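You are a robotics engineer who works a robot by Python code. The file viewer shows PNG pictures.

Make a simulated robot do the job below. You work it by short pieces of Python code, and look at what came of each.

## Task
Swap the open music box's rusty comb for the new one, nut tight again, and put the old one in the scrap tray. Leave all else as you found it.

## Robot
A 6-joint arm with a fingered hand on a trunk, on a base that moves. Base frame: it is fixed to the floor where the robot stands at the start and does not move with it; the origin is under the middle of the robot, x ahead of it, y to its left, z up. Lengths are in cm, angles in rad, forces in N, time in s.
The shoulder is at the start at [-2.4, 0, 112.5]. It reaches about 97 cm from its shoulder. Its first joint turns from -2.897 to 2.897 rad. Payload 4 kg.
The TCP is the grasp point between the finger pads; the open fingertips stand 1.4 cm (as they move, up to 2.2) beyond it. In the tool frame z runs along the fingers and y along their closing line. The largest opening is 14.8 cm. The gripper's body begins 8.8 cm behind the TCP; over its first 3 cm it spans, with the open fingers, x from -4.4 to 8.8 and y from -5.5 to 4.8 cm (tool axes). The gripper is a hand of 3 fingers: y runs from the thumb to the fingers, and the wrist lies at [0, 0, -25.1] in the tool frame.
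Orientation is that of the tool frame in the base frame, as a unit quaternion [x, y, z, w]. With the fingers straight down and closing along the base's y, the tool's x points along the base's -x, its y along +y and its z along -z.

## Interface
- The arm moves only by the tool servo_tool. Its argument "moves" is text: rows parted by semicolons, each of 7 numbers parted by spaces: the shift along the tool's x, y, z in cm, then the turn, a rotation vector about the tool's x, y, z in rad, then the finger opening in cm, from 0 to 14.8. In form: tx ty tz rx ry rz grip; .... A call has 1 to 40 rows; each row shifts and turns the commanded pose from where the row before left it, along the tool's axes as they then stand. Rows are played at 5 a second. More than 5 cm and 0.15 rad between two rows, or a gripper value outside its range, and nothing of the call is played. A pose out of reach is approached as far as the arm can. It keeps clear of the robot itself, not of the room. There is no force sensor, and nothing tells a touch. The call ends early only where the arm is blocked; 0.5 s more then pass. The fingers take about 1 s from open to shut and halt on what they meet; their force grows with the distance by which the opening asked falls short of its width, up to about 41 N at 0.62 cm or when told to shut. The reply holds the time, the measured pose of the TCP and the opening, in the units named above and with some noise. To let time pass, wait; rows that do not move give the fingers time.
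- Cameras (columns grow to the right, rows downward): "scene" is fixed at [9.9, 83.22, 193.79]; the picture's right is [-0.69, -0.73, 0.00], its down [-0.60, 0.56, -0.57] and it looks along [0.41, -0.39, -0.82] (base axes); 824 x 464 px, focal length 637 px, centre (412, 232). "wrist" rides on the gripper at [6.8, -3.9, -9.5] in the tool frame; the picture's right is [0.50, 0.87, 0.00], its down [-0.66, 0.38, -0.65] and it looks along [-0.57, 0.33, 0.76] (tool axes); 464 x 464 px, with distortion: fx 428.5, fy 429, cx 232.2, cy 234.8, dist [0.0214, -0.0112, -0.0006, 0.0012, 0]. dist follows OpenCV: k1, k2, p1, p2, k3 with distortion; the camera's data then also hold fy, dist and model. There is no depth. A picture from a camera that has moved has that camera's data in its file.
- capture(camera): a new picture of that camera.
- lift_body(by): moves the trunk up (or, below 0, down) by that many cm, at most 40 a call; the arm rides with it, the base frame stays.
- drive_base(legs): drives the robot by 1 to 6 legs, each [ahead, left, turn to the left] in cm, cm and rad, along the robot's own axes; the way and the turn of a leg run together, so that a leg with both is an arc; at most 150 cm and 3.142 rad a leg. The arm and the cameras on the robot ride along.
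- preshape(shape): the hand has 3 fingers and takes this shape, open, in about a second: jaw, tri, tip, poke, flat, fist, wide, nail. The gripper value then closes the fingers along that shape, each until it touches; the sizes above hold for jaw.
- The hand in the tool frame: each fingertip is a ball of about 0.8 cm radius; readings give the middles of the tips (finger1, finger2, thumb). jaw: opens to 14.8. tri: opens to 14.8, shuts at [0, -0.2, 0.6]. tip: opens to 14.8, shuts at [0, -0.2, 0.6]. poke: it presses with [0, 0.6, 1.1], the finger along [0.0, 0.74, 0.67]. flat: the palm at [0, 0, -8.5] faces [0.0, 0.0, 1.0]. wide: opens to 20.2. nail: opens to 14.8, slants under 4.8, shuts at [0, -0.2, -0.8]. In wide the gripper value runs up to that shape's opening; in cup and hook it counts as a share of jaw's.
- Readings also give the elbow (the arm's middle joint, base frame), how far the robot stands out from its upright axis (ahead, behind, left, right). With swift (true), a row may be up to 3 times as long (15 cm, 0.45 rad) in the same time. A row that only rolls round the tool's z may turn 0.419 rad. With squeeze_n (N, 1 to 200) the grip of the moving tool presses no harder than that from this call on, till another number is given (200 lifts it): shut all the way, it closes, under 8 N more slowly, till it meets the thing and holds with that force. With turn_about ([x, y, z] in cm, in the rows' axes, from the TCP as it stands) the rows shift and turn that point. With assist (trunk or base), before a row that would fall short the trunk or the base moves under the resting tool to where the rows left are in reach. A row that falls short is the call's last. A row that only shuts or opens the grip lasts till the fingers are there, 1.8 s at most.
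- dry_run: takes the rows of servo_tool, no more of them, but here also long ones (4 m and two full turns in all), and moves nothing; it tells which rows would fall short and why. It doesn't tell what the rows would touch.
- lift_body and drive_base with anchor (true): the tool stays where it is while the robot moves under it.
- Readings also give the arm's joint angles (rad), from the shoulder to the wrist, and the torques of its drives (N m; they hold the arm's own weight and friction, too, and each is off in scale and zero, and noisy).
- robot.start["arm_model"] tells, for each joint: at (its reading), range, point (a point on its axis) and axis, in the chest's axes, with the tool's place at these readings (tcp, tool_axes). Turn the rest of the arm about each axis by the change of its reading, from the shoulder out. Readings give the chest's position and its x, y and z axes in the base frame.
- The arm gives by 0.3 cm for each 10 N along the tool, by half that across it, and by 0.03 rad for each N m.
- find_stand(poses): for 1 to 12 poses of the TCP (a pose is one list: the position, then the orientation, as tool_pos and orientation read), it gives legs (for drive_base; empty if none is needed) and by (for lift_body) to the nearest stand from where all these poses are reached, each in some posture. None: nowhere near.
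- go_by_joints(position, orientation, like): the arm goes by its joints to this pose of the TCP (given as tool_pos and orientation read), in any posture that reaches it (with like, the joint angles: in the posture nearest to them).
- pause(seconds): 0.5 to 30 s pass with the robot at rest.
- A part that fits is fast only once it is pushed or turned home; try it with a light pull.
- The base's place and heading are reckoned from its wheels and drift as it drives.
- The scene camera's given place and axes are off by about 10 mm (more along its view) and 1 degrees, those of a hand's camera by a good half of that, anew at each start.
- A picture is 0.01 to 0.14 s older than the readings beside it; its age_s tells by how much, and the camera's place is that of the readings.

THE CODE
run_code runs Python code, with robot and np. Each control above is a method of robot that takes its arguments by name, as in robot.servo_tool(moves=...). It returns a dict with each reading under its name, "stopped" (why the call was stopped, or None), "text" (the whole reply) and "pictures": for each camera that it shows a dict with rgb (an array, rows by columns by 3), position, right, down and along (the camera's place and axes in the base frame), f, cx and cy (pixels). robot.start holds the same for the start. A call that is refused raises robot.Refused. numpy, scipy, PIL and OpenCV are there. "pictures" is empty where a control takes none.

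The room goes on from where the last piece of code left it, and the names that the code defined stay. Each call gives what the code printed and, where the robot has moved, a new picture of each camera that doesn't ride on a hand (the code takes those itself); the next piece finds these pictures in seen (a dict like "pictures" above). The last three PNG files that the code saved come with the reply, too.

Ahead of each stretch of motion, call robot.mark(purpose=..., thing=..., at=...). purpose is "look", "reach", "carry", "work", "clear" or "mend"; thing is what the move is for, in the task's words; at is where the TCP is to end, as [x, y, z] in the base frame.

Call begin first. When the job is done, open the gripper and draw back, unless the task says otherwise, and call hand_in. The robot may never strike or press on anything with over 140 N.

Request:
begin()

```text
The code runs in /workdir/runs/start0.
clock: 0.0
tool_pos: [27.8, 29.25, 104.23]
orientation: [0.0, 1.0, 0.0, 0.0]
opening: 14.78
shape: jaw
fingertips: [[7.1, 4.15, 0.56], [-7.1, 4.06, 0.69], [0.05, -8.21, 0.59]]
joint angles: [-0.813, 0.15, 0.0, 2.002, -0.122, 0.902, -0.686]
joint torques: [-0.87, -12.67, 0.19, -6.66, -0.19, 0.05, 0.06]
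elbow: [8.9, 6.95, 147.74]
trunk travel left (down, up): [-27.5, 4.2]
robot x, y, heading: [0.23, -0.08, -0.0]
stands out: [36.1, 27.8, 35.3, 26.0]
chest position: [-5.54, -0.04, 112.99]
chest axes: [[0.9912, 0.0, -0.1322], [0.0, 1.0, 0.0], [0.1322, 0.0, 0.9912]]
at 0 s; pictures: scene
```

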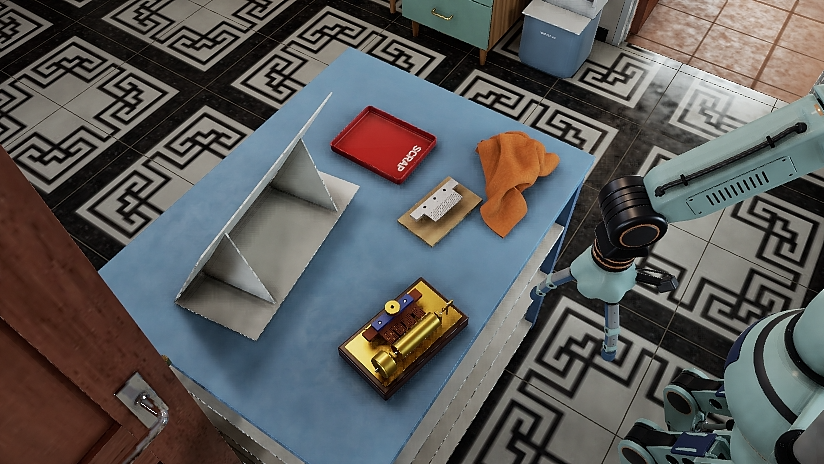

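```python
from PIL import Image
import cv2, json
s=robot.start
for k,v in s.items():
    if k!='pictures': print(k, v)
p=s['pictures']['scene']
print({k:v for k,v in p.items() if k!='rgb'})
im=Image.fromarray(p['rgb'])
im.crop((320,260,490,410)).resize((1190,1050),Image.LANCZOS).save('a.png')
im.crop((320,90,570,260)).resize((1250,850),Image.LANCZOS).save('b.png')
w=robot.capture(camera='wrist')
print(w.keys())
print({k:v for k,v in w['pictures']['wrist'].items() if k!='rgb'})
Image.fromarray(w['pictures']['wrist']['rgb']).resize((928,928),Image.LANCZOS).save('c.png')
```

```text
stopped None
text clock: 0.0
tool_pos: [27.8, 29.25, 104.23]
orientation: [0.0, 1.0, 0.0, 0.0]
opening: 14.78
shape: jaw
fingertips: [[7.1, 4.15, 0.56], [-7.1, 4.06, 0.69], [0.05, -8.21, 0.59]]
joint angles: [-0.813, 0.15, 0.0, 2.002, -0.122, 0.902, -0.686]
joint torques: [-0.87, -12.67, 0.19, -6.66, -0.19, 0.05, 0.06]
elbow: [8.9, 6.95, 147.74]
trunk travel left (down, up): [-27.5, 4.2]
robot x, y, heading: [0.23, -0.08, -0.0]
stands out: [36.1, 27.8, 35.3, 26.0]
chest position: [-5.54, -0.04, 112.99]
chest axes: [[0.9912, 0.0, -0.1322], [0.0, 1.0, 0.0], [0.1322, 0.0, 0.9912]]
clock 0.0
tool_pos [27.8, 29.25, 104.23]
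orientation [0.0, 1.0, 0.0, 0.0]
opening 14.78
shape jaw
fingertips [[7.1, 4.15, 0.56], [-7.1, 4.06, 0.69], [0.05, -8.21, 0.59]]
joint angles [-0.813, 0.15, 0.0, 2.002, -0.122, 0.902, -0.686]
joint torques [-0.87, -12.67, 0.19, -6.66, -0.19, 0.05, 0.06]
elbow [8.9, 6.95, 147.74]
trunk travel left (down, up) [-27.5, 4.2]
robot x, y, heading [0.23, -0.08, -0.0]
stands out [36.1, 27.8, 35.3, 26.0]
chest position [-5.54, -0.04, 112.99]
chest axes [[0.9912, 0.0, -0.1322], [0.0, 1.0, 0.0], [0.1322, 0.0, 0.9912]]
arm_model {'at': [-0.8128, 0.1501, 0.0, 2.00154, -0.12287, 0.90199, -0.68591], 'range': [[-2.86234, 2.86234], [-1.46608, 2.05949], [0.0, 0.0], [0.03491, 2.56563], [-2.86234, 2.86234], [-2.00713, 2.00713], [-3.00197, 3.00197]], 'point': [[3.0, 0.0, -16.75], [3.0, 0.0, 0.0], [4.16, 1.22, 11.11], [9.44, 6.8, 36.45], [17.23, 15.03, 33.56], [30.73, 29.29, 20.66], [31.66, 29.29, 13.72]], 'axis': [[0.0, 0.0, -1.0], [-0.7262, 0.6875, 0.0], [0.0, 0.0, 0.0], [-0.7262, 0.6875, 0.0], [0.5747, 0.6071, -0.5488], [-0.767, 0.6334, -0.1025], [0.1324, 0.0, -0.9912]], 'slides': [False, False, False, False, False, False, False], 'tcp': [34.05, 29.29, -4.18], 'tool_axes': [[-0.9912, 0.0001, -0.1324], [0.0001, 1.0, 0.0], [0.1324, 0.0, -0.9912]]}
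{'position': array([  9.9 ,  83.22, 193.79]), 'right': array([-0.6865, -0.7271,  0.    ]), 'down': array([-0.5973,  0.5639, -0.5703]), 'along': array([ 0.4147, -0.3915, -0.8214]), 'f': 637.4, 'cx': 412.0, 'cy': 232.0, 'age_s': 0.094}
dict_keys(['stopped', 'text', 'taken', 'pictures'])
{'position': array([ 20.93,  25.39, 113.75]), 'right': array([-4.992e-01,  8.665e-01, -5.000e-04]), 'down': array([0.656 , 0.3783, 0.6531]), 'along': array([ 0.5661,  0.3257, -0.7572]), 'f': 428.5, 'cx': 232.2, 'cy': 234.8, 'fy': 429.0, 'dist': array([ 0.0214, -0.0112, -0.0006,  0.0012,  0.    ]), 'model': 'radial', 'age_s': 0.109}
at 0 s; pictures: a.png, b.png, c.png
```

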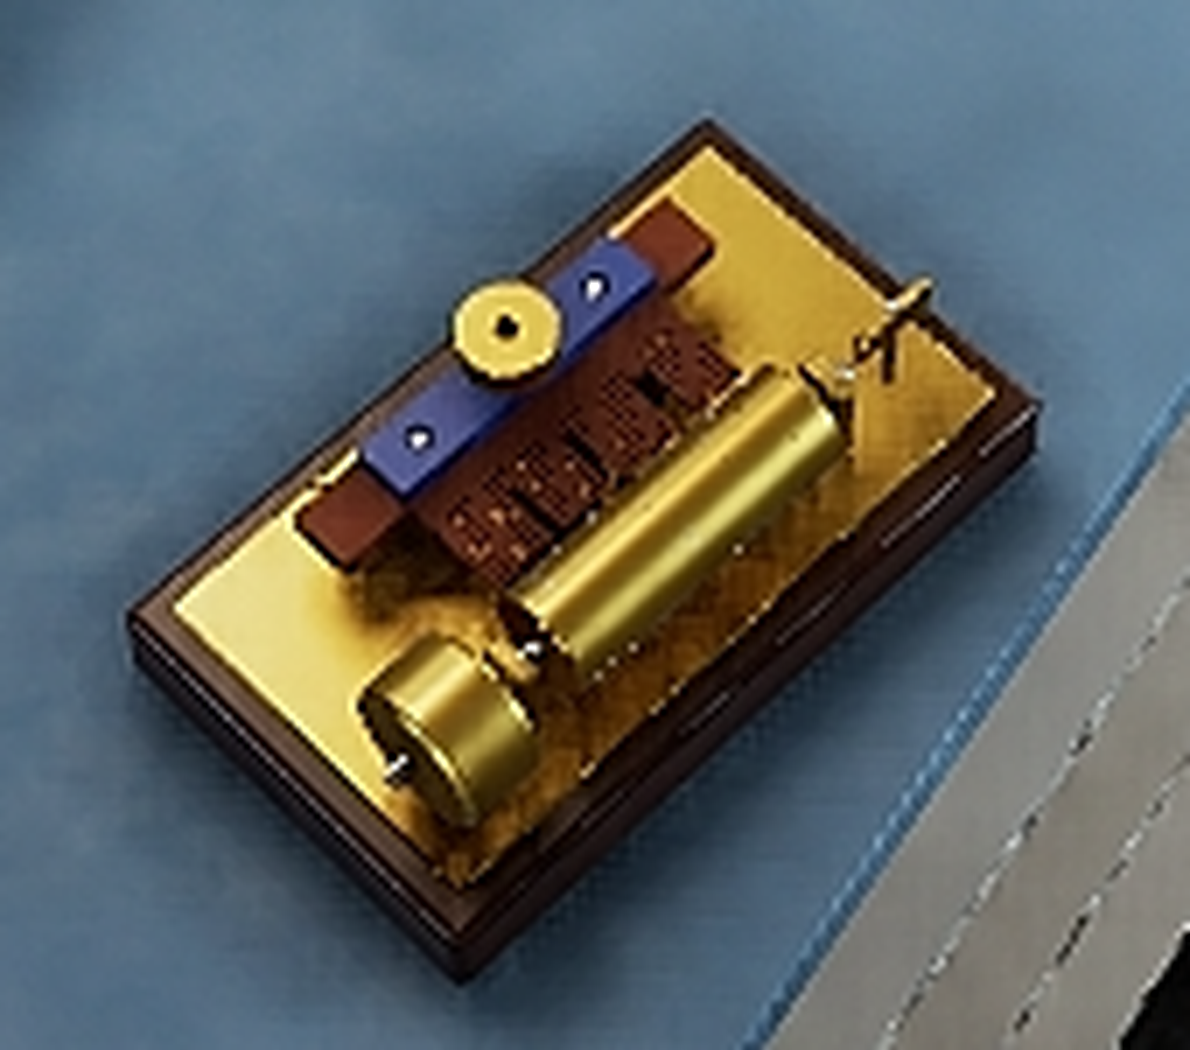

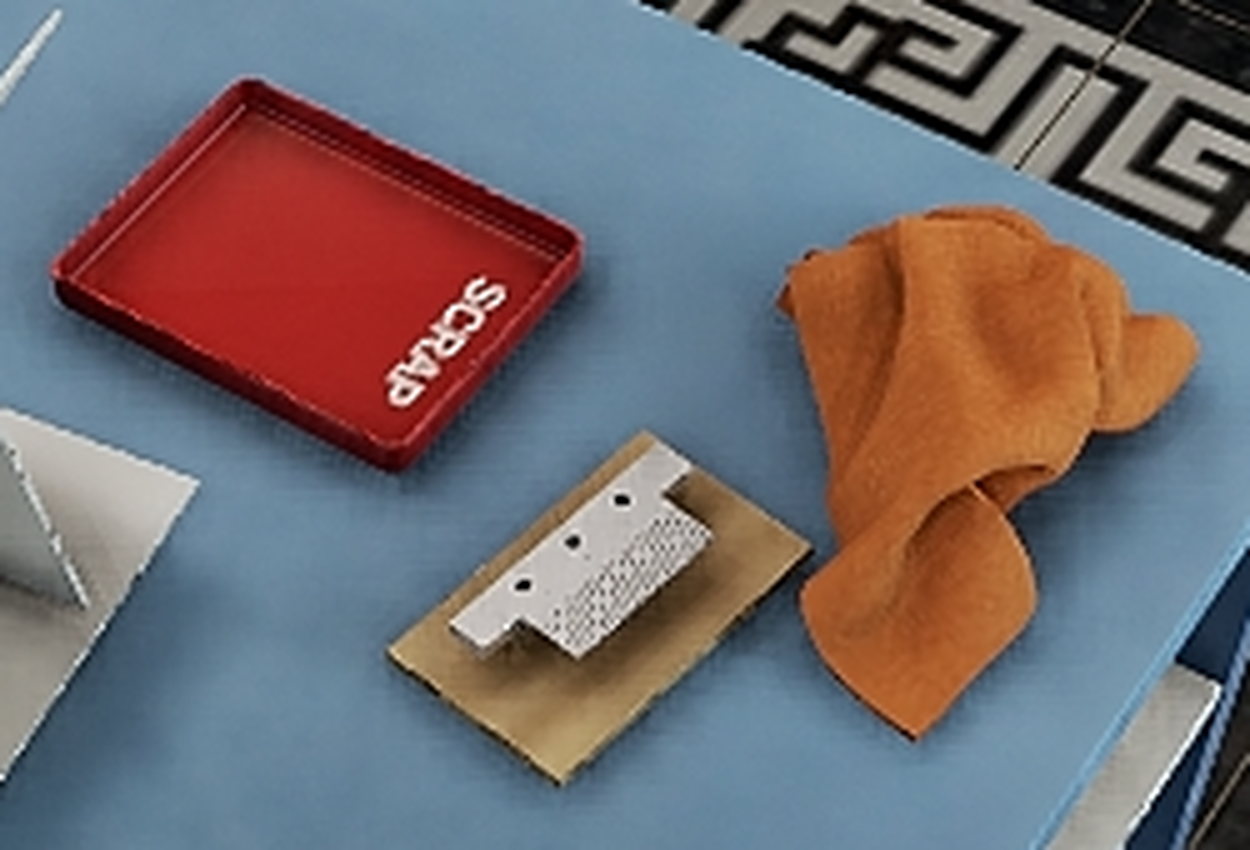

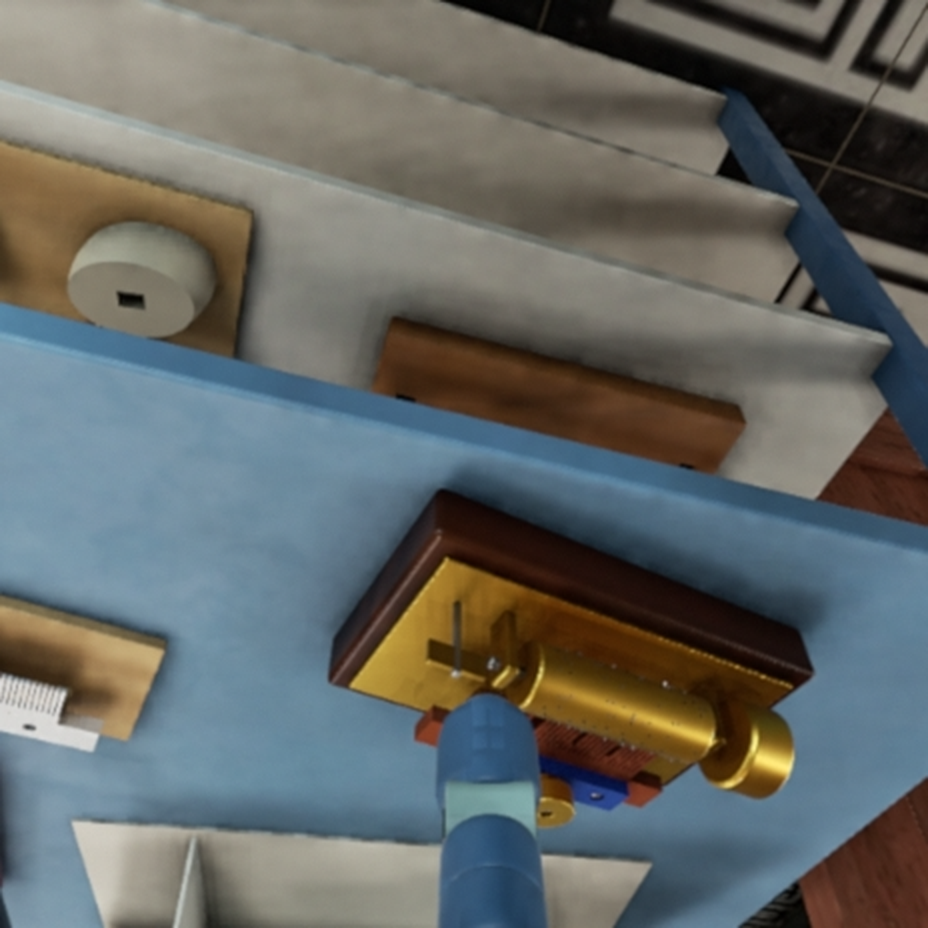

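```python
from scipy.spatial.transform import Rotation as Rot
S0=p; W0=w['pictures']['wrist']
def ray(c,u,v):
    if 'dist' in c:
        K=np.array([[c['f'],0,c['cx']],[0,c['fy'],c['cy']],[0,0,1.]])
        x,y=cv2.undistortPoints(np.array([[[u,v]]],float),K,np.array(c['dist'],float))[0,0]
    else:
        x,y=(u-c['cx'])/c['f'],(v-c['cy'])/c['f']
    d=np.array(c['along'])+x*np.array(c['right'])+y*np.array(c['down'])
    return np.array(c['position'],float),d/np.linalg.norm(d)
def proj(c,P):
    P=np.atleast_2d(np.array(P,float))-c['position']
    X=np.stack([P@c['right'],P@c['down'],P@c['along']],1)
    if 'dist' in c:
        K=np.array([[c['f'],0,c['cx']],[0,c['fy'],c['cy']],[0,0,1.]])
        return cv2.projectPoints(X,np.zeros(3),np.zeros(3),K,np.array(c['dist'],float))[0][:,0]
    return np.stack([X[:,0]/X[:,2]*c['f']+c['cx'],X[:,1]/X[:,2]*c['f']+c['cy']],1)
def tri(obs):
    A=np.zeros((3,3));b=np.zeros(3);R=[]
    for c,u,v in obs:
        o,d=ray(c,u,v);M=np.eye(3)-np.outer(d,d);A+=M;b+=M@o;R.append((o,M))
    P=np.linalg.solve(A,b)
    return P.round(2),[round(float(np.linalg.norm(M@(P-o))),2) for o,M in R]
def onz(c,u,v,z):
    o,d=ray(c,u,v);return (o+d*(z-o[2])/d[2]).round(2)
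def A(u,v): return (S0,320+u/7-0.5,260+v/7-0.5)
def B(u,v): return (S0,320+u/5-0.5,90+v/5-0.5)
def C(u,v): return (W0,u/2-.5,v/2-.5)
print('nut',tri([A(507,327),C(546,813)]))
print('pinL',tri([A(420,440),C(597,796)]))
print('plate near right',tri([A(997,393),C(447,558)]))
print('plate far right',tri([A(708,147),C(350,686)]))
print('plate near left',tri([A(460,887),C(795,683)]))
print('box bottom near right',tri([A(1035,455),C(441,490)]))
print('card corner',tri([B(390,652),C(130,740)]))
print('card corner2',tri([B(560,783),C(166,641)]))
print('newcomb hole',tri([B(523,584),C(29,727)]))
print('stand corner',tri([(S0,359,187),C(72,821)]))
print('stand corner',tri([(S0,256,340),C(652,863)]))
im.crop((150,70,390,360)).resize((960,1160),Image.LANCZOS).save('a.png')
Image.fromarray(W0['rgb'][::-1,::-1]).crop((40,30,320,230)).resize((1400,1000),Image.LANCZOS).save('b.png')
```

```text
nut (array([52.09, 48.39, 93.23]), [0.73, 0.73])
pinL (array([52.01, 51.59, 91.5 ]), [0.79, 0.79])
plate near right (array([43.95, 38.48, 88.04]), [0.81, 0.81])
plate far right (array([54.5 , 38.8 , 88.08]), [0.74, 0.74])
plate near left (array([43.61, 58.11, 87.69]), [0.65, 0.65])
box bottom near right (array([43.07, 37.71, 84.86]), [0.92, 0.92])
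card corner (array([69.26, 31.15, 85.63]), [0.61, 0.61])
card corner2 (array([59.98, 30.28, 85.03]), [0.64, 0.64])
newcomb hole (array([66.75, 25.79, 87.89]), [0.61, 0.61])
stand corner (array([82.06, 30.77, 84.91]), [0.74, 0.74])
stand corner (array([67.89, 68.77, 84.56]), [0.72, 0.72])
at 0 s; pictures: a.png, b.png
```

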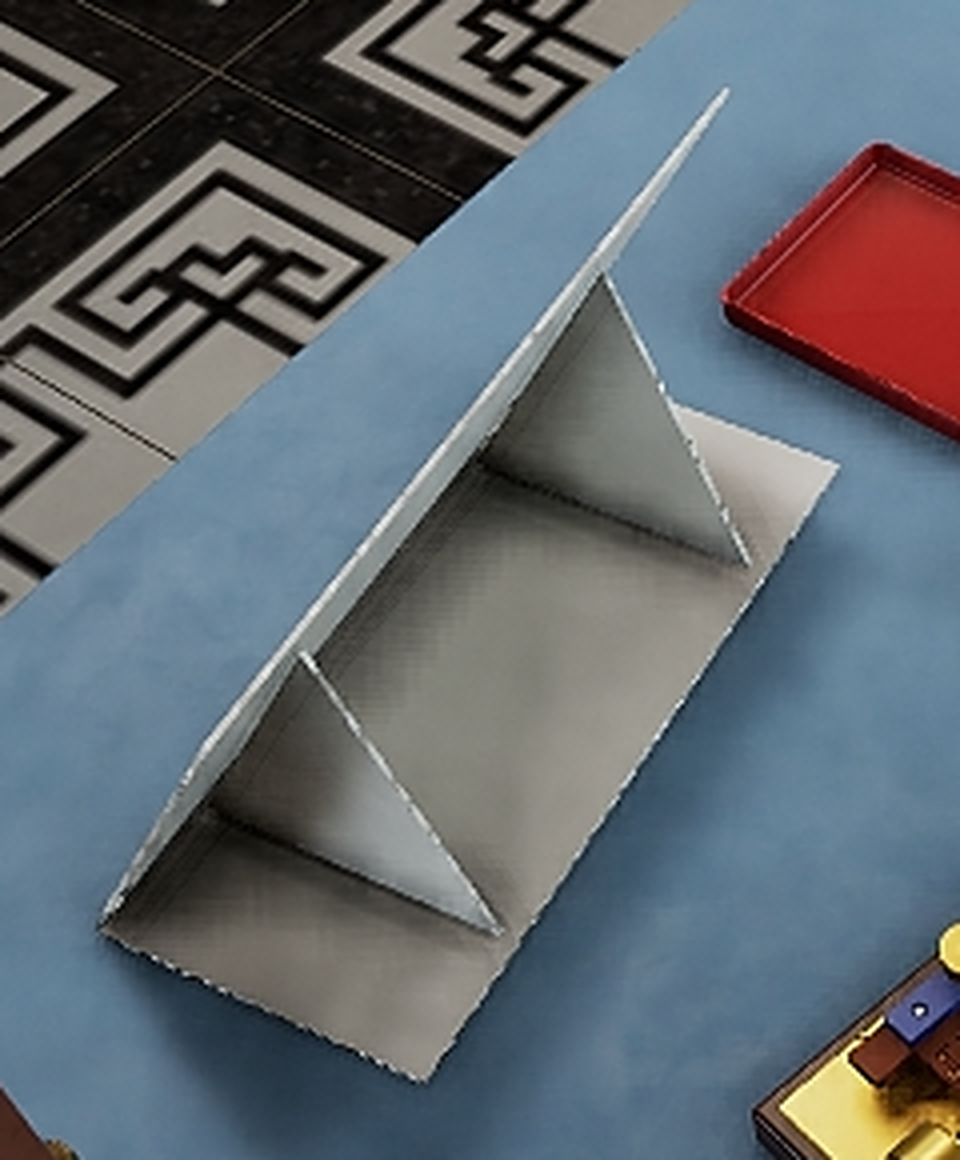

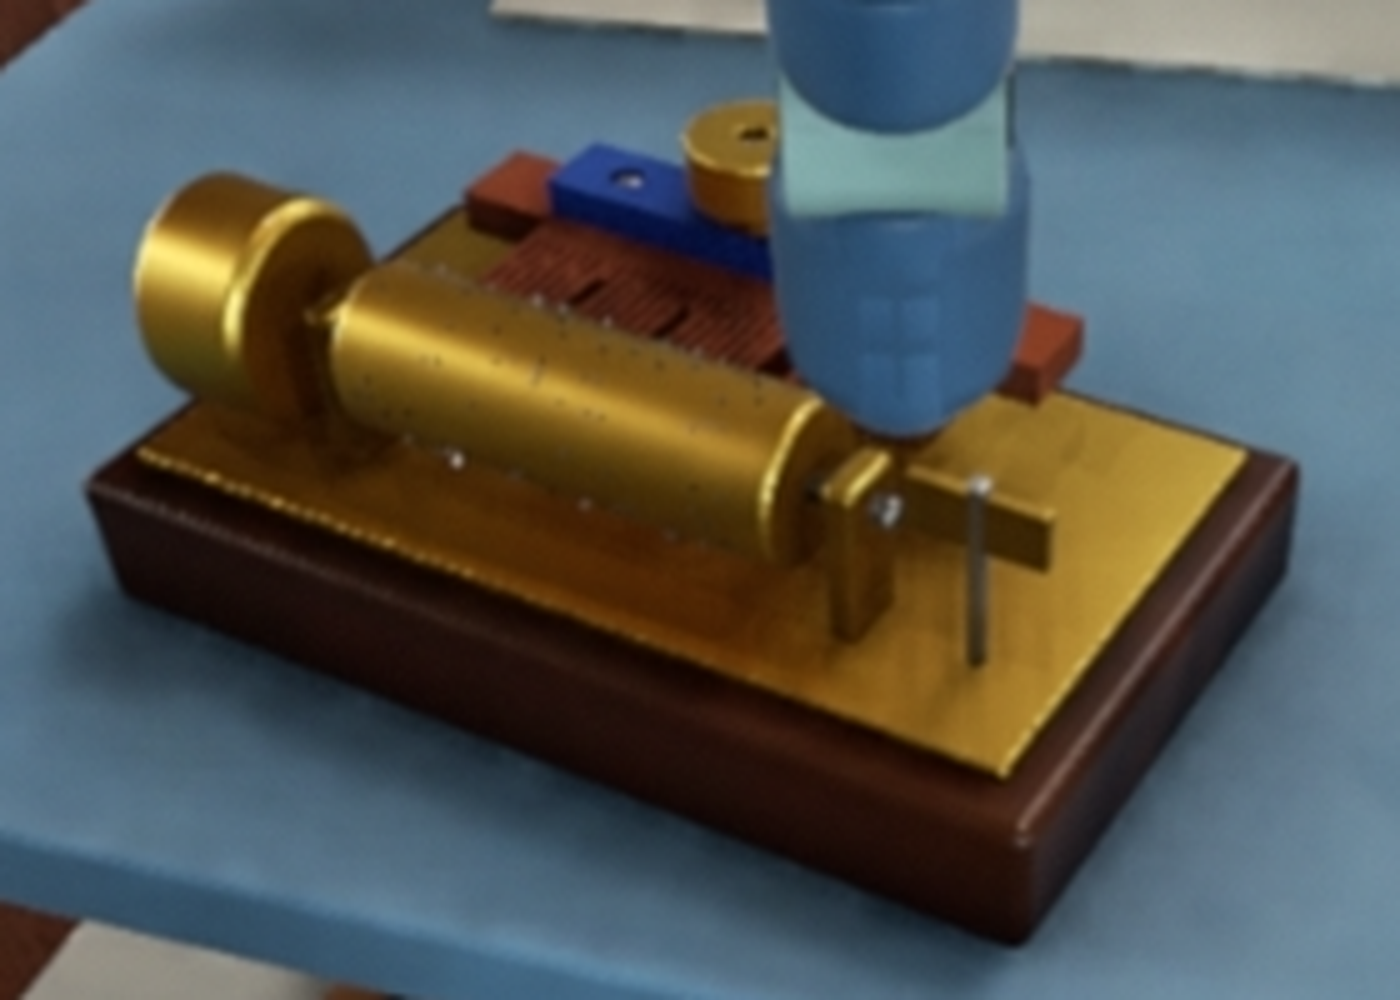

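```python
for n,(u,v) in dict(c1=(597,158),c2=(350,48),e=(400,462),c3=(100,272),e2=(310,462)).items(): print(n,onz(S0,u,v,85))
for uv in [(245,78),(583,238),(400,455),(53,270)]: print('tray',onz(*B(*uv),87))
for uv in [(645,432),(812,550),(560,783),(390,652)]: print('card',onz(*B(*uv),85.3))
for uv in [(662,443),(692,467),(480,648),(450,627),(578,657),(712,535),(523,584),(573,542),(622,500)]: print('comb',onz(*B(*uv),87.9))
for uv in [(668,200),(712,247),(345,562),(297,520),(505,585),(738,375)]: print('old',onz(*A(*uv),91))
for uv in [(612,238),(657,275),(403,490),(363,452),(420,440),(594,288)]: print('bar',onz(*A(*uv),91.8))
for uv in [(176,301),(256,340),(359,187)]: print('stand',onz(S0,*uv,85))
for uv in [(477,145),(530,132),(560,160),(503,238)]: print('cloth',onz(S0,*uv,85))
print(onz(W0,0,165,85),onz(W0,463,276,85))
def qyaw(a): # tool straight down, turned a about base z from start orientation
    return (Rot.from_euler('z',a)*Rot.from_quat([0,1,0,0])).as_quat()
poses=[[52,48.4,92.5,*qyaw(0)],[52,48.4,103,*qyaw(0)],[66.5,22.5,87,*qyaw(0)],[66.5,22.5,100,*qyaw(0)],[80,8,87,*qyaw(0)],[80,8,97,*qyaw(0)]]
print(robot.find_stand(poses=[[float(x) for x in q] for q in poses])['text'])
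```

```text
c1 [ 50.93 -13.01  85.  ]
c2 [118.21   3.12  85.  ]
e [32.36 64.76 85.  ]
c3 [100.42  83.19  85.  ]
e2 [42.63 75.63 85.  ]
tray [97.47 14.71 87.  ]
tray [79.16 10.29 87.  ]
tray [75.52 24.98 87.  ]
tray [94.19 29.07 87.  ]
card [70.1  15.31 85.3 ]
card [60.55 14.76 85.3 ]
card [59.39 31.02 85.3 ]
card [69.01 31.6  85.3 ]
comb [67.73 16.84 87.9 ]
comb [65.92 16.85 87.9 ]
comb [65.21 30.02 87.9 ]
comb [66.83 30.18 87.9 ]
comb [62.13 27.41 87.9 ]
comb [62.77 18.88 87.9 ]
comb [66.37 26.45 87.9 ]
comb [66.51 23.39 87.9 ]
comb [66.69 20.3  87.9 ]
old [52.24 42.5  91.  ]
old [50.42 42.64 91.  ]
old [50.24 55.58 91.  ]
old [51.95 55.7  91.  ]
old [47.02 53.08 91.  ]
old [47.25 44.75 91.  ]
bar [52.09 44.67 91.8 ]
bar [50.49 44.57 91.8 ]
bar [50.42 53.43 91.8 ]
bar [51.9  53.46 91.8 ]
bar [51.16 52.19 91.8 ]
bar [51.33 46.01 91.8 ]
stand [84.33 75.68 85.  ]
stand [66.96 69.24 85.  ]
stand [81.48 31.57 85.  ]
cloth [72.26  3.83 85.  ]
cloth [66.58 -8.13 85.  ]
cloth [56.29 -6.46 85.  ]
cloth [50.83 18.74 85.  ]
[45.24 18.62 85.  ] [35.9  59.53 85.  ]
legs: [[22.5, 0.0, 0.0]]
by: 0.0
at 0 s; pictures: scene
```

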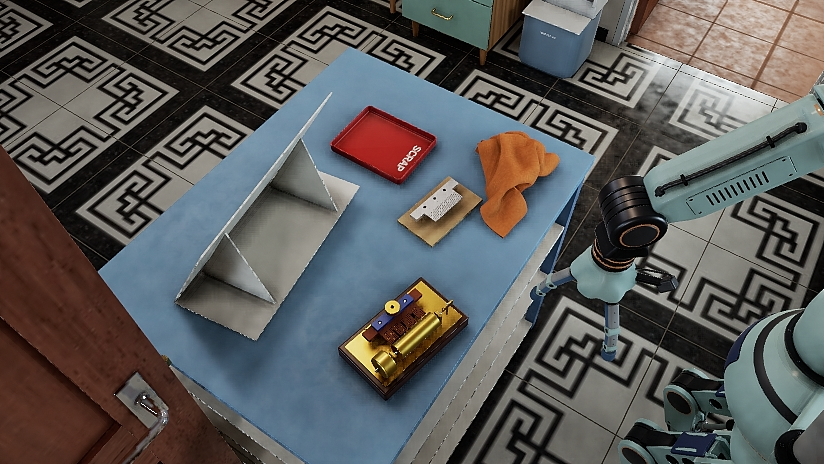

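```python
im.crop((480,200,824,464)).resize((1376,1056),Image.LANCZOS).save('a.png')
for uv in [(620,452),(648,395),(665,390),(675,368)]:
    print(uv,[onz(S0,*uv,z) for z in (0,15,30,45,60)])
print('shelf corner',[onz(S0,563,226,z) for z in (60,65,70,75)], 'foot',onz(S0,530,330,0))
print(tri([(S0,563,226),(S0,563,226.01)])) if False else None
for uv in [(890,342),(797,205),(728,97)]:
    print([onz(*C(*uv),z) for z in (10,20,30,40,50,60,70)])
for P in ([[80,19,87]],[[83,19,87]],[[86,19,87]]):
    r=robot.find_stand(poses=[[float(x) for x in q] for q in ([[*P[0],*qyaw(0)],[52,48.4,92.5,*qyaw(0)]])]); print(P,r['text'])
print(robot.find_stand(poses=[[float(x) for x in q] for q in ([[66.5,23,87,*qyaw(0)],[52,48.4,92.5,*qyaw(0)]])])['text'])
print(robot.find_stand(poses=[[float(x) for x in q] for q in ([[52,48.4,92.5,*qyaw(0)]])])['text'])
```

```text
(620, 452) [array([6.95, 0.6 , 0.  ]), array([ 7.18,  6.99, 15.  ]), array([ 7.41, 13.39, 30.  ]), array([ 7.64, 19.78, 45.  ]), array([ 7.87, 26.18, 60.  ])]
(648, 395) [array([ 11.46, -20.26,   0.  ]), array([ 11.34, -12.25,  15.  ]), array([11.22, -4.24, 30.  ]), array([11.1 ,  3.77, 45.  ]), array([10.98, 11.78, 60.  ])]
(665, 390) [array([  8.72, -25.54,   0.  ]), array([  8.81, -17.12,  15.  ]), array([ 8.9, -8.7, 30. ]), array([ 9.  , -0.28, 45.  ]), array([ 9.09,  8.13, 60.  ])]
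(675, 368) [array([ 10.72, -34.15,   0.  ]), array([ 10.66, -25.07,  15.  ]), array([ 10.59, -15.98,  30.  ]), array([10.53, -6.9 , 45.  ]), array([10.47,  2.19, 60.  ])]
shelf corner [array([ 52.15, -10.08,  60.  ]), array([50.57, -6.59, 65.  ]), array([48.99, -3.1 , 70.  ]), array([47.41,  0.38, 75.  ])] foot [ 51.63 -10.45   0.  ]
[array([ 47.98, 109.86,  10.  ]), array([ 45.38, 101.72,  20.  ]), array([42.77, 93.57, 30.  ]), array([40.16, 85.43, 40.  ]), array([37.55, 77.29, 50.  ]), array([34.95, 69.15, 60.  ]), array([32.34, 61.01, 70.  ])]
[array([39.6 , 84.11, 10.  ]), array([37.8 , 78.45, 20.  ]), array([36.  , 72.79, 30.  ]), array([34.2 , 67.13, 40.  ]), array([32.4 , 61.47, 50.  ]), array([30.6 , 55.81, 60.  ]), array([28.8 , 50.15, 70.  ])]
[array([33.95, 67.86, 10.  ]), array([32.7 , 63.76, 20.  ]), array([31.44, 59.67, 30.  ]), array([30.19, 55.58, 40.  ]), array([28.93, 51.48, 50.  ]), array([27.68, 47.39, 60.  ]), array([26.42, 43.3 , 70.  ])]
[[80, 19, 87]] legs: [[22.5, 0.0, 0.0]]
by: 0.0
[[83, 19, 87]] legs: [[22.5, 0.0, 0.0]]
by: 0.0
[[86, 19, 87]] legs: [[22.5, 0.0, 0.0]]
by: 0.0
legs: [[15.0, 7.5, 0.0]]
by: 0.0
legs: [[15.0, 7.5, 0.0]]
by: 0.0
at 0 s; pictures: scene, a.png
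```

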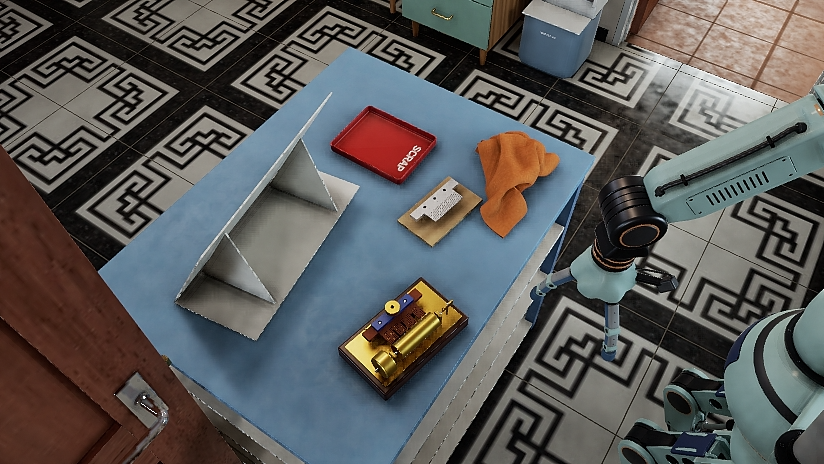

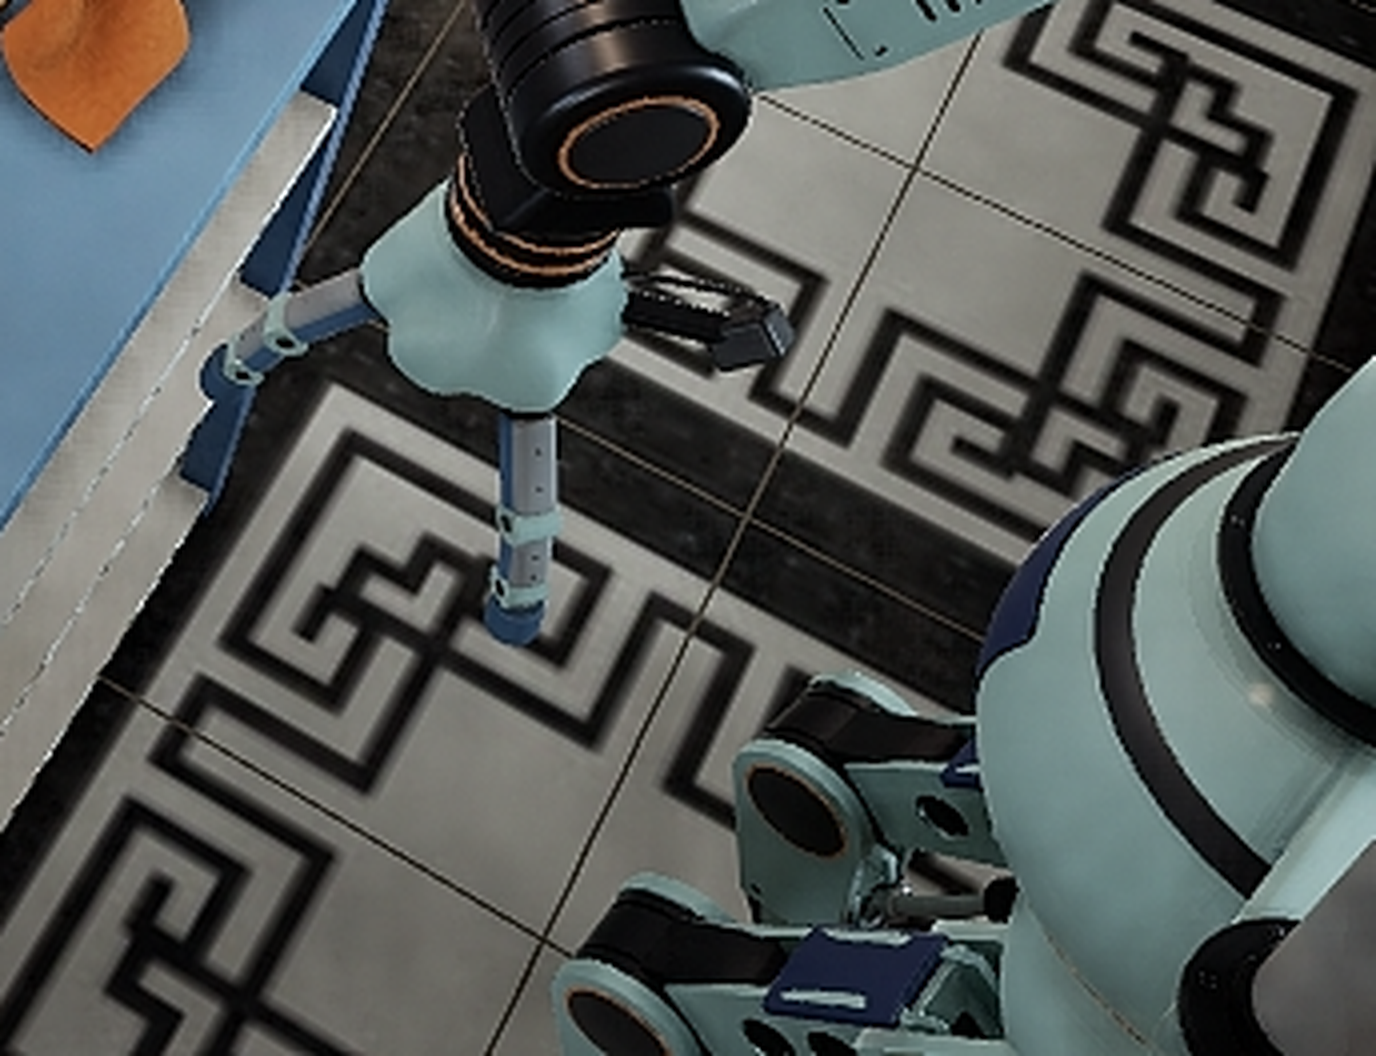

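```python
from scipy.optimize import least_squares
AM=s['arm_model']
def fk_chest(q):
    R=np.eye(3);t=np.zeros(3)
    for i in range(7):
        ax=np.array(AM['axis'][i]); 
        if np.linalg.norm(ax)<.5: continue
        Ri=Rot.from_rotvec(ax/np.linalg.norm(ax)*(q[i]-AM['at'][i])).as_matrix();pi=np.array(AM['point'][i])
        t=R@(pi-Ri@pi)+t;R=R@Ri
    return R@np.array(AM['tcp'])+t, R@np.array(AM['tool_axes']).T
CP0=np.array(s['chest position']);CA0=np.array(s['chest axes']).T
def ik(P,Rm,cp,ca,q0):
    idx=[0,1,3,4,5,6]
    def f(x):
        q=np.zeros(7);q[idx]=x;p_,R_=fk_chest(q)
        return np.r_[cp+ca@p_-P,20*Rot.from_matrix((ca@R_).T@Rm).as_rotvec()]
    r=least_squares(f,np.array(q0)[idx]);q=np.zeros(7);q[idx]=r.x
    return q.round(2),round(float(np.linalg.norm(r.fun)),2)
def Ryaw(a): return Rot.from_quat(qyaw(a)).as_matrix()
print(CP0+CA0@fk_chest(s['joint angles'])[0])
for bx,by,h in [(20,20,.23),(21,16,.23)]:
    Rz=Rot.from_euler('z',h).as_matrix();cp=Rz@CP0+[bx,by,0];ca=Rz@CA0
    print(bx,by)
    for P in ([52,48.4,93.5],[52,48.4,103],[66.5,23,88.5],[84,19,88],[84,19,98],[84,24,88],[52,30,87]):
        print(P,*ik(np.array(P),Ryaw(0),cp,ca,s['joint angles']))
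```

```text
[ 27.62464908  29.2535816  104.33687774]
20 20
[52, 48.4, 93.5] [-0.48  0.38  0.    2.   -0.1   0.65 -0.78] 0.0
[52, 48.4, 103] [-0.49  0.21  0.    1.92 -0.08  0.9  -0.8 ] 0.0
[66.5, 23, 88.5] [ 0.16  0.54  0.    1.86  0.04  0.61 -1.53] 0.0
[84, 19, 88] [ 0.24  0.94  0.    1.02  0.04  1.04 -1.59] 0.0
[84, 19, 98] [ 0.24  0.82  0.    0.97  0.03  1.22 -1.59] 0.0
[84, 24, 88] [ 0.16  0.95  0.    1.01  0.02  1.05 -1.51] 0.0
[52, 30, 87] [-0.07  0.37  0.    2.31 -0.03  0.33 -1.24] 0.0
21 16
[52, 48.4, 93.5] [-0.56  0.42  0.    1.93 -0.11  0.69 -0.7 ] 0.0
[52, 48.4, 103] [-0.58  0.26  0.    1.85 -0.09  0.92 -0.71] 0.0
[66.5, 23, 88.5] [ 0.07  0.53  0.    1.88  0.02  0.6  -1.43] 0.0
[84, 19, 88] [ 0.18  0.91  0.    1.09  0.03  1.01 -1.53] 0.0
[84, 19, 98] [ 0.18  0.79  0.    1.03  0.03  1.19 -1.53] 0.0
[84, 24, 88] [ 0.1   0.93  0.    1.05  0.02  1.03 -1.45] 0.0
[52, 30, 87] [-0.18  0.38  0.    2.3  -0.07  0.34 -1.09] 0.0
at 0 s; pictures: none, as the robot has not moved
```

```python
robot.mark(purpose='reach',thing='nut of the music box',at=[41.2,51.8,104.2])
r=robot.drive_base(legs=[[22.85,14.5,0.23]])
print(r['text'])
LOG=[]
def cap(name=None,scale=2,flip=True):
    w=robot.capture(camera='wrist');c=w['pictures']['wrist'];LOG.append(c)
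    if name: Image.fromarray(c['rgb']).resize((464*scale,464*scale),Image.LANCZOS).save(name)
    return c
W1=cap('a.png')
print({k:v for k,v in W1.items() if k!='rgb'})
```

```text
clock: 1.8
tool_pos: [42.5, 52.81, 104.19]
orientation: [-0.112, 0.994, 0.0, -0.002]
opening: 14.78
shape: jaw
fingertips: [[7.1, 4.15, 0.56], [-7.1, 4.06, 0.69], [0.05, -8.21, 0.59]]
joint angles: [-0.813, 0.152, 0.0, 2.0, -0.124, 0.902, -0.686]
joint torques: [-0.86, -13.44, 0.11, -6.59, -0.13, 0.2, 0.01]
elbow: [28.84, 26.43, 147.65]
trunk travel left (down, up): [-27.5, 4.2]
robot x, y, heading: [21.48, 17.57, 0.224]
stands out: [36.2, 27.7, 35.5, 26.0]
chest position: [16.73, 16.84, 113.02]
chest axes: [[0.9659, 0.2217, -0.1338], [-0.2239, 0.9746, -0.0012], [0.1302, 0.0312, 0.991]]
{'position': array([ 36.71,  47.63, 113.63]), 'right': array([-0.6817,  0.7316, -0.0023]), 'down': array([0.5539, 0.5182, 0.6516]), 'along': array([ 0.4779,  0.443 , -0.7585]), 'f': 428.5, 'cx': 232.2, 'cy': 234.8, 'fy': 429.0, 'dist': array([ 0.0214, -0.0112, -0.0006,  0.0012,  0.    ]), 'model': 'radial', 'age_s': 0.104}
at 2 s; pictures: scene, a.png
```

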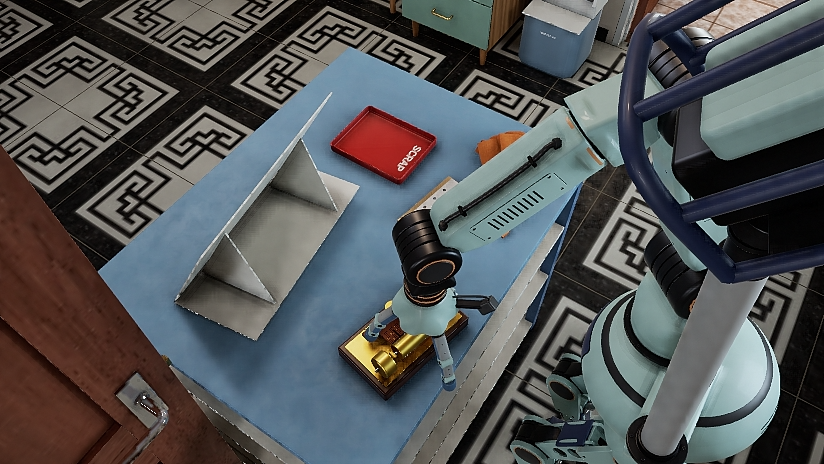

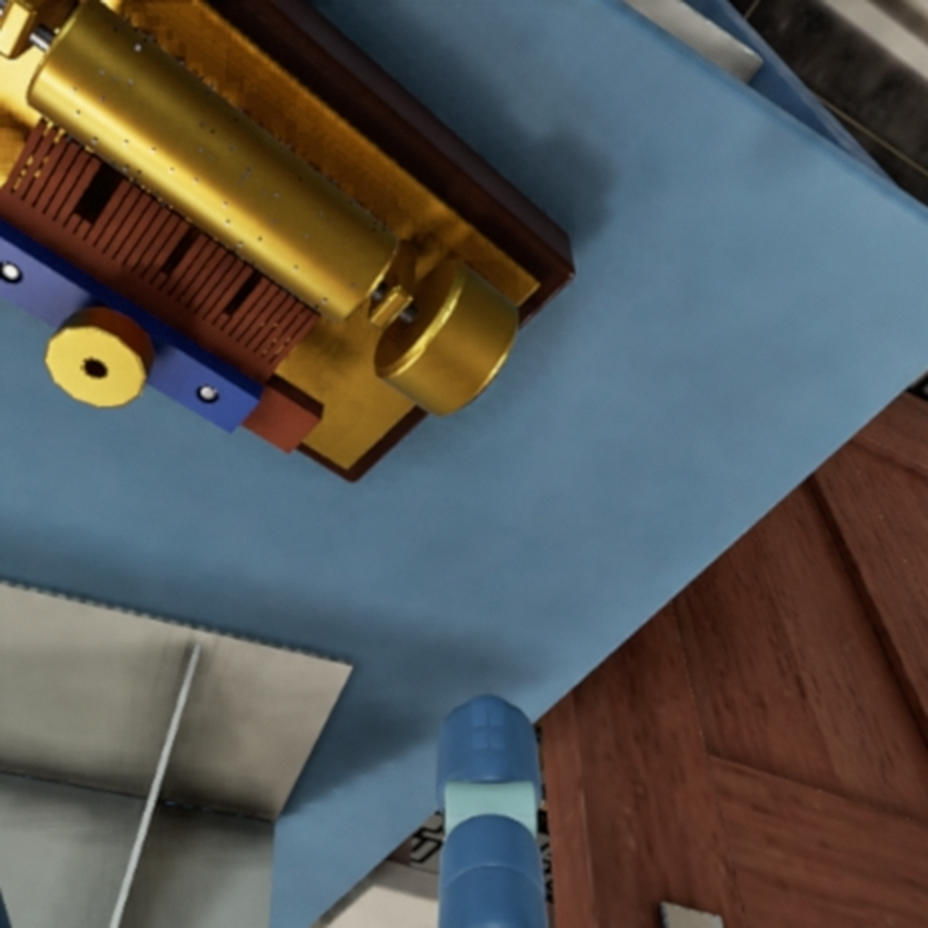

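```python
cs=[robot.capture(camera='wrist') for i in range(8)]
print(cs[0]['text'],cs[0]['taken'])
cs=[c['pictures']['wrist'] for c in cs]
for c in cs: print(c['position'],c['along'],c['right'])
avg=np.mean([c['rgb'].astype(float) for c in cs],0)
Image.fromarray(avg.astype(np.uint8)).crop((0,50,200,250)).resize((1200,1200),Image.BICUBIC).save('a.png')
def D(u,v): return (W1,u/2-.5,v/2-.5)
print('nut',tri([C(546,813),D(96,368)]))
print('pinL',tri([C(597,796),D(208,393)]))
print('plate',tri([C(795,683),D(540,285)]))
print('stand',tri([C(652,863),D(352,665)]))
```

```text
taken 
[ 36.71  47.63 113.63] [ 0.4779  0.443  -0.7585] [-0.6817  0.7316 -0.0023]
[ 36.71  47.63 113.63] [ 0.4779  0.443  -0.7585] [-0.6817  0.7316 -0.0023]
[ 36.71  47.63 113.63] [ 0.4779  0.443  -0.7585] [-0.6817  0.7316 -0.0023]
[ 36.71  47.63 113.63] [ 0.4779  0.443  -0.7585] [-0.6817  0.7316 -0.0023]
[ 36.71  47.63 113.63] [ 0.4779  0.443  -0.7585] [-0.6817  0.7316 -0.0023]
[ 36.71  47.63 113.63] [ 0.4779  0.443  -0.7585] [-0.6817  0.7316 -0.0023]
[ 36.71  47.63 113.63] [ 0.4779  0.443  -0.7585] [-0.6817  0.7316 -0.0023]
[ 36.71  47.63 113.63] [ 0.4779  0.443  -0.7585] [-0.6817  0.7316 -0.0023]
nut (array([54.58, 49.36, 92.37]), [0.07, 0.07])
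pinL (array([54.45, 52.63, 90.63]), [0.07, 0.07])
plate (array([45.61, 59.63, 86.47]), [0.15, 0.15])
stand (array([70.88, 70.54, 83.46]), [0.08, 0.08])
at 2 s; pictures: a.png
```

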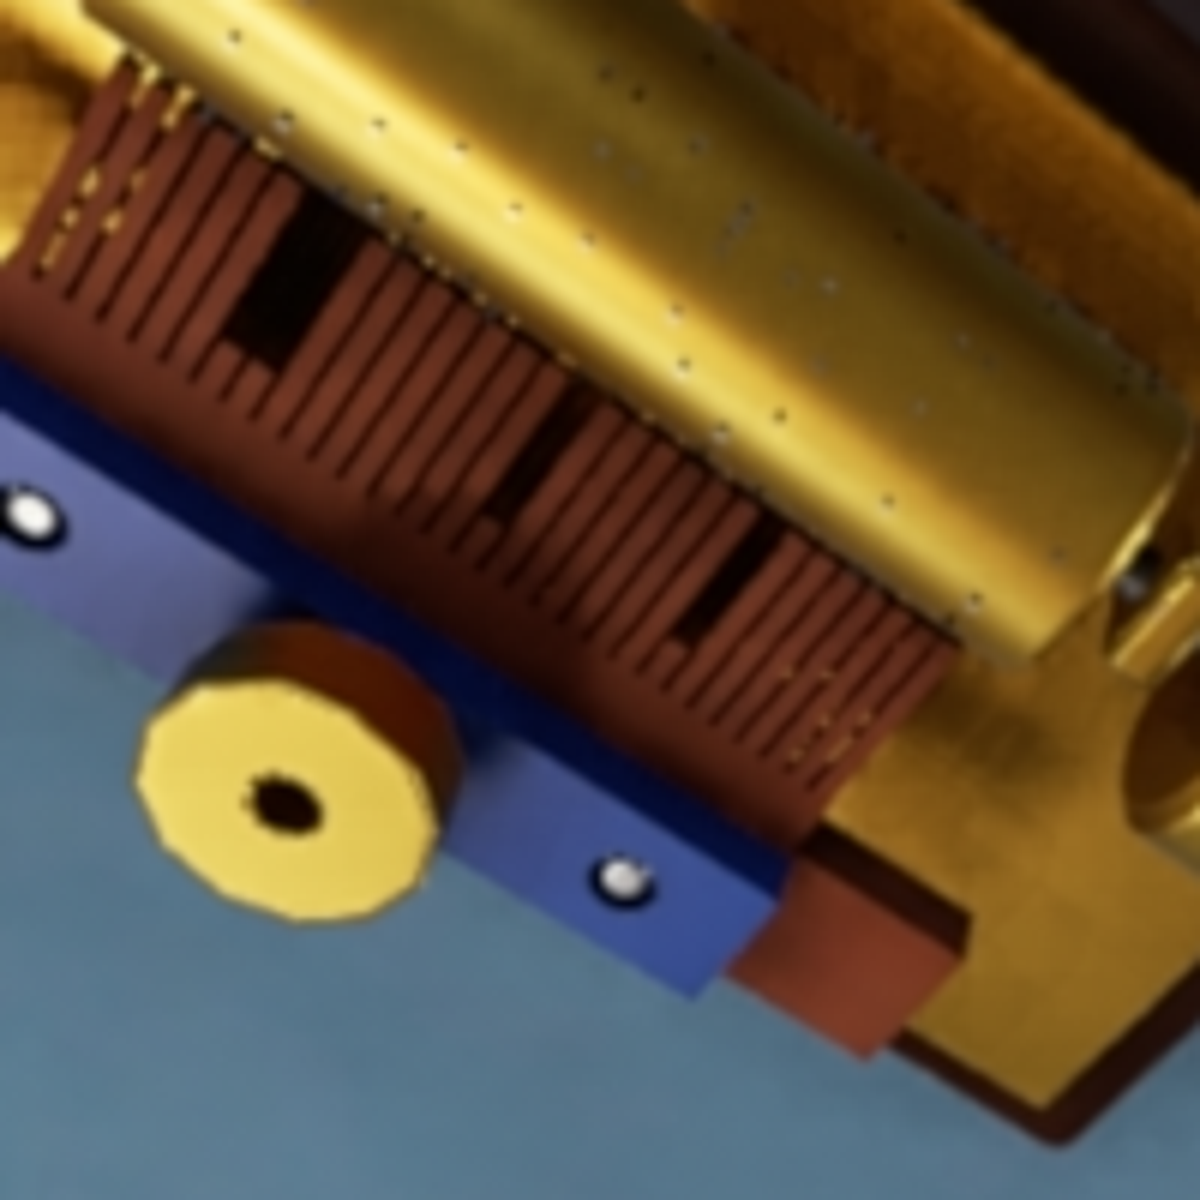

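```python
class St: pass
G=St()
G.P=np.array(r['tool_pos'],float);G.R=Rot.from_quat(r['orientation']);G.grip=14.8;G.last=r
def RY(a): return Rot.from_quat(qyaw(a))
def yaw_of(R):
    m=(R*Rot.from_quat([0,1,0,0]).inv()).as_matrix();return np.arctan2(m[1,0],m[0,0])
G.yaw=yaw_of(G.R)
def rows_for(poses,P,R):
    out=[]
    for (Pn,Rn,g) in poses:
        t=R.inv().apply(Pn-P);rv=(R.inv()*Rn).as_rotvec()
        out.append(' '.join('%.4f'%x for x in t)+' '+' '.join('%.5f'%x for x in rv)+' %.3f'%g)
        P,R=Pn,Rn
    return '; '.join(out)
def show(r):
    print('t',r['clock'],'pos',r['tool_pos'],'cmd',G.P.round(2),'q',r['orientation'],'yaw %.3f/%.3f'%(yaw_of(Rot.from_quat(r['orientation'])),G.yaw),'open',r['opening'],'stopped',r['stopped'])
    print('  tips',r['fingertips'],'j',r['joint angles'],'tq',r['joint torques'])
def play(poses,yaw=None,quiet=False,**kw):
    r=robot.servo_tool(moves=rows_for(poses,G.P,G.R),**kw)
    G.P,G.R,G.grip=np.array(poses[-1][0],float),poses[-1][1],poses[-1][2]
    if yaw is not None: G.yaw=yaw
    G.last=r
    if not quiet or r['stopped']: show(r)
    return r
def seg(P0,y0,g0,P1,y1,g1,step=3.5,rstep=0.14,n=None):
    P0=np.array(P0,float);P1=np.array(P1,float)
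    if n is None: n=int(max(1,np.ceil(np.linalg.norm(P1-P0)/step-1e-6),np.ceil(abs(y1-y0)/rstep-1e-6)))
    return [(P0+(P1-P0)*k/n,RY(y0+(y1-y0)*k/n),g0+(g1-g0)*k/n) for k in range(1,n+1)]
def go(P,yaw=None,grip=None,step=3.5,rstep=0.14,n=None,quiet=False,**kw):
    yaw=G.yaw if yaw is None else yaw;grip=G.grip if grip is None else grip
    return play(seg(G.P,G.yaw,G.grip,P,yaw,grip,step,rstep,n),yaw,quiet,**kw)
robot.mark(purpose='reach',thing='nut',at=[54.3,49.3,93.0])
r=go([53.5,49.6,101.5],yaw=-1.15,grip=12)
W2=cap('a.png')
print(r['text'])
```

```text
t 4.2 pos [53.51, 49.45, 101.6] cmd [ 53.5  49.6 101.5] q [0.546, 0.838, -0.001, 0.0] yaw -1.155/-1.150 open 11.46 stopped None
  tips [[5.78, 3.43, 0.59], [-5.82, 3.4, 0.63], [-0.02, -6.79, 0.65]] j [-0.557, 0.276, 0.0, 1.873, -0.094, 0.885, 0.421] tq [-0.57, -15.35, 0.12, -6.54, -0.13, 0.0, 0.01]
clock: 4.2
tool_pos: [53.51, 49.45, 101.6]
orientation: [0.546, 0.838, -0.001, 0.0]
opening: 11.46
shape: jaw
fingertips: [[5.78, 3.43, 0.59], [-5.82, 3.4, 0.63], [-0.02, -6.79, 0.65]]
joint angles: [-0.557, 0.276, 0.0, 1.873, -0.094, 0.885, 0.421]
joint torques: [-0.57, -15.35, 0.12, -6.54, -0.13, 0.0, 0.01]
elbow: [33.49, 28.02, 145.74]
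joints allow a turn about the tool's z of: [2.443, -3.316]
trunk travel left (down, up): [-27.5, 4.2]
robot x, y, heading: [21.47, 17.56, 0.224]
stands out: [44.0, 27.8, 35.3, 26.0]
chest position: [16.58, 16.6, 112.98]
chest axes: [[0.9661, 0.2219, -0.1323], [-0.2238, 0.9746, 0.0], [0.1289, 0.0296, 0.9912]]
at 4 s; pictures: scene, a.png
```

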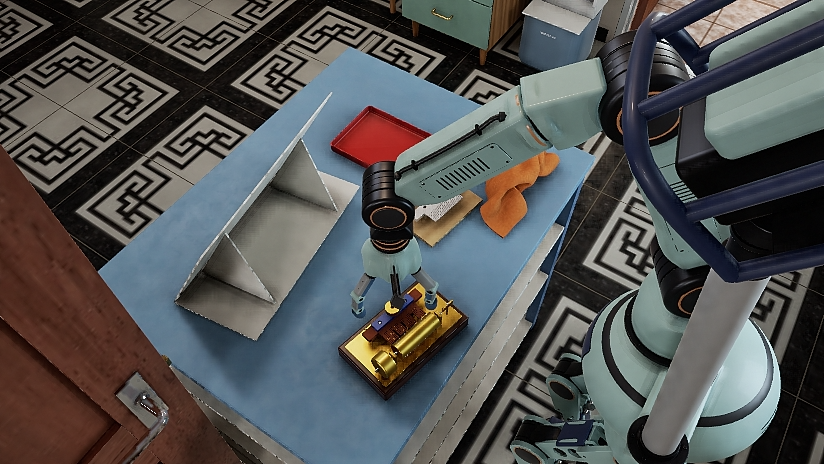

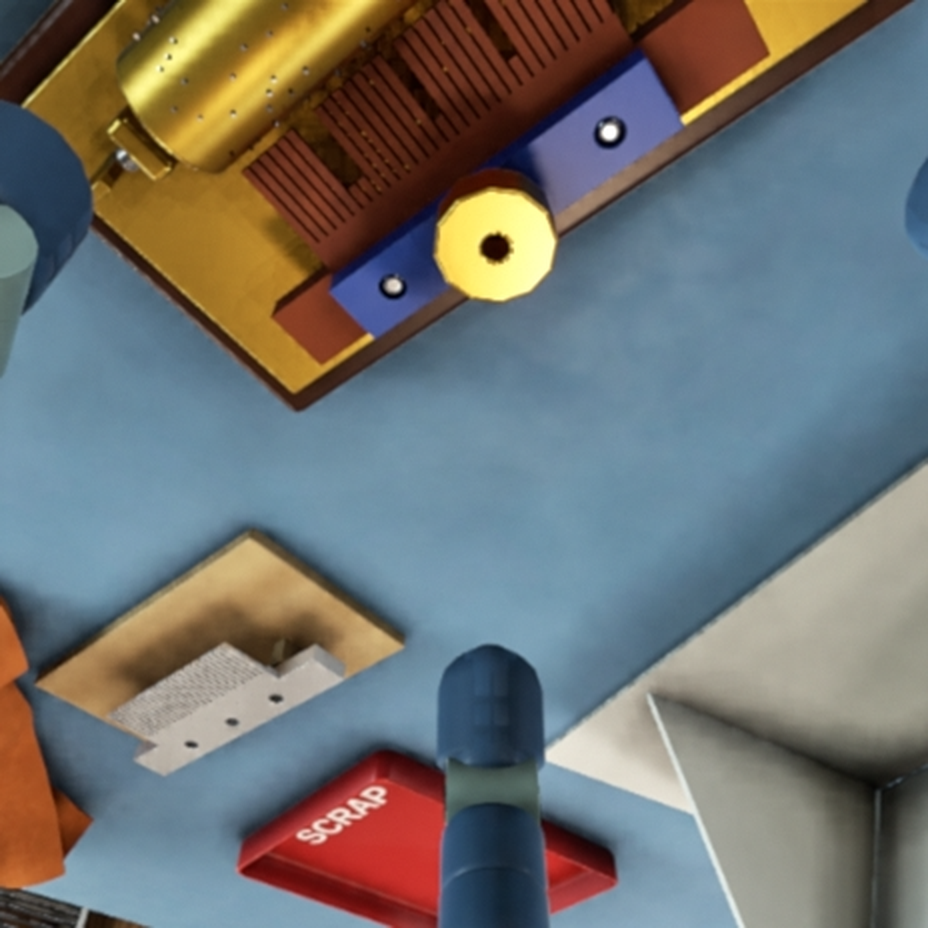

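```python
def E(u,v): return (W2,u/2-.5,v/2-.5)
print('nut',tri([E(496,247),D(96,368)]))
print('pinL',tri([E(609,131),D(208,393)]))
print('pinR',tri([E(393,286),D(11,271)]))
r=go([54.0,49.4,99],yaw=-2.3,grip=9)
W3=cap('a.png')
r=go([54.2,49.3,97],yaw=-3.45,grip=6)
W4=cap('b.png')
```

```text
nut (array([54.76, 49.25, 92.38]), [0.12, 0.12])
pinL (array([54.72, 52.55, 90.49]), [0.12, 0.12])
pinR (array([54.81, 45.95, 90.62]), [0.12, 0.12])
t 6.5 pos [53.95, 49.22, 98.99] cmd [54.  49.4 99. ] q [0.913, 0.409, -0.001, 0.002] yaw -2.299/-2.300 open 8.8 stopped None
  tips [[4.48, 2.62, 0.63], [-4.5, 2.62, 0.65], [0.01, -5.23, 0.55]] j [-0.543, 0.318, 0.0, 1.892, -0.098, 0.822, 1.562] tq [-0.83, -15.74, -0.01, -6.16, -0.25, -0.09, 0.02]
t 8.6 pos [54.08, 49.15, 97.02] cmd [54.2 49.3 97. ] q [0.988, -0.152, 0.001, -0.001] yaw 2.836/-3.450 open 5.96 stopped None
  tips [[3.29, 1.88, 0.61], [-3.31, 2.02, 0.56], [0.04, -3.79, 0.65]] j [-0.536, 0.351, 0.0, 1.906, -0.099, 0.77, 2.705] tq [-0.97, -15.61, -0.03, -6.43, -0.16, 0.08, 0.07]
at 9 s; pictures: scene, a.png, b.png
```

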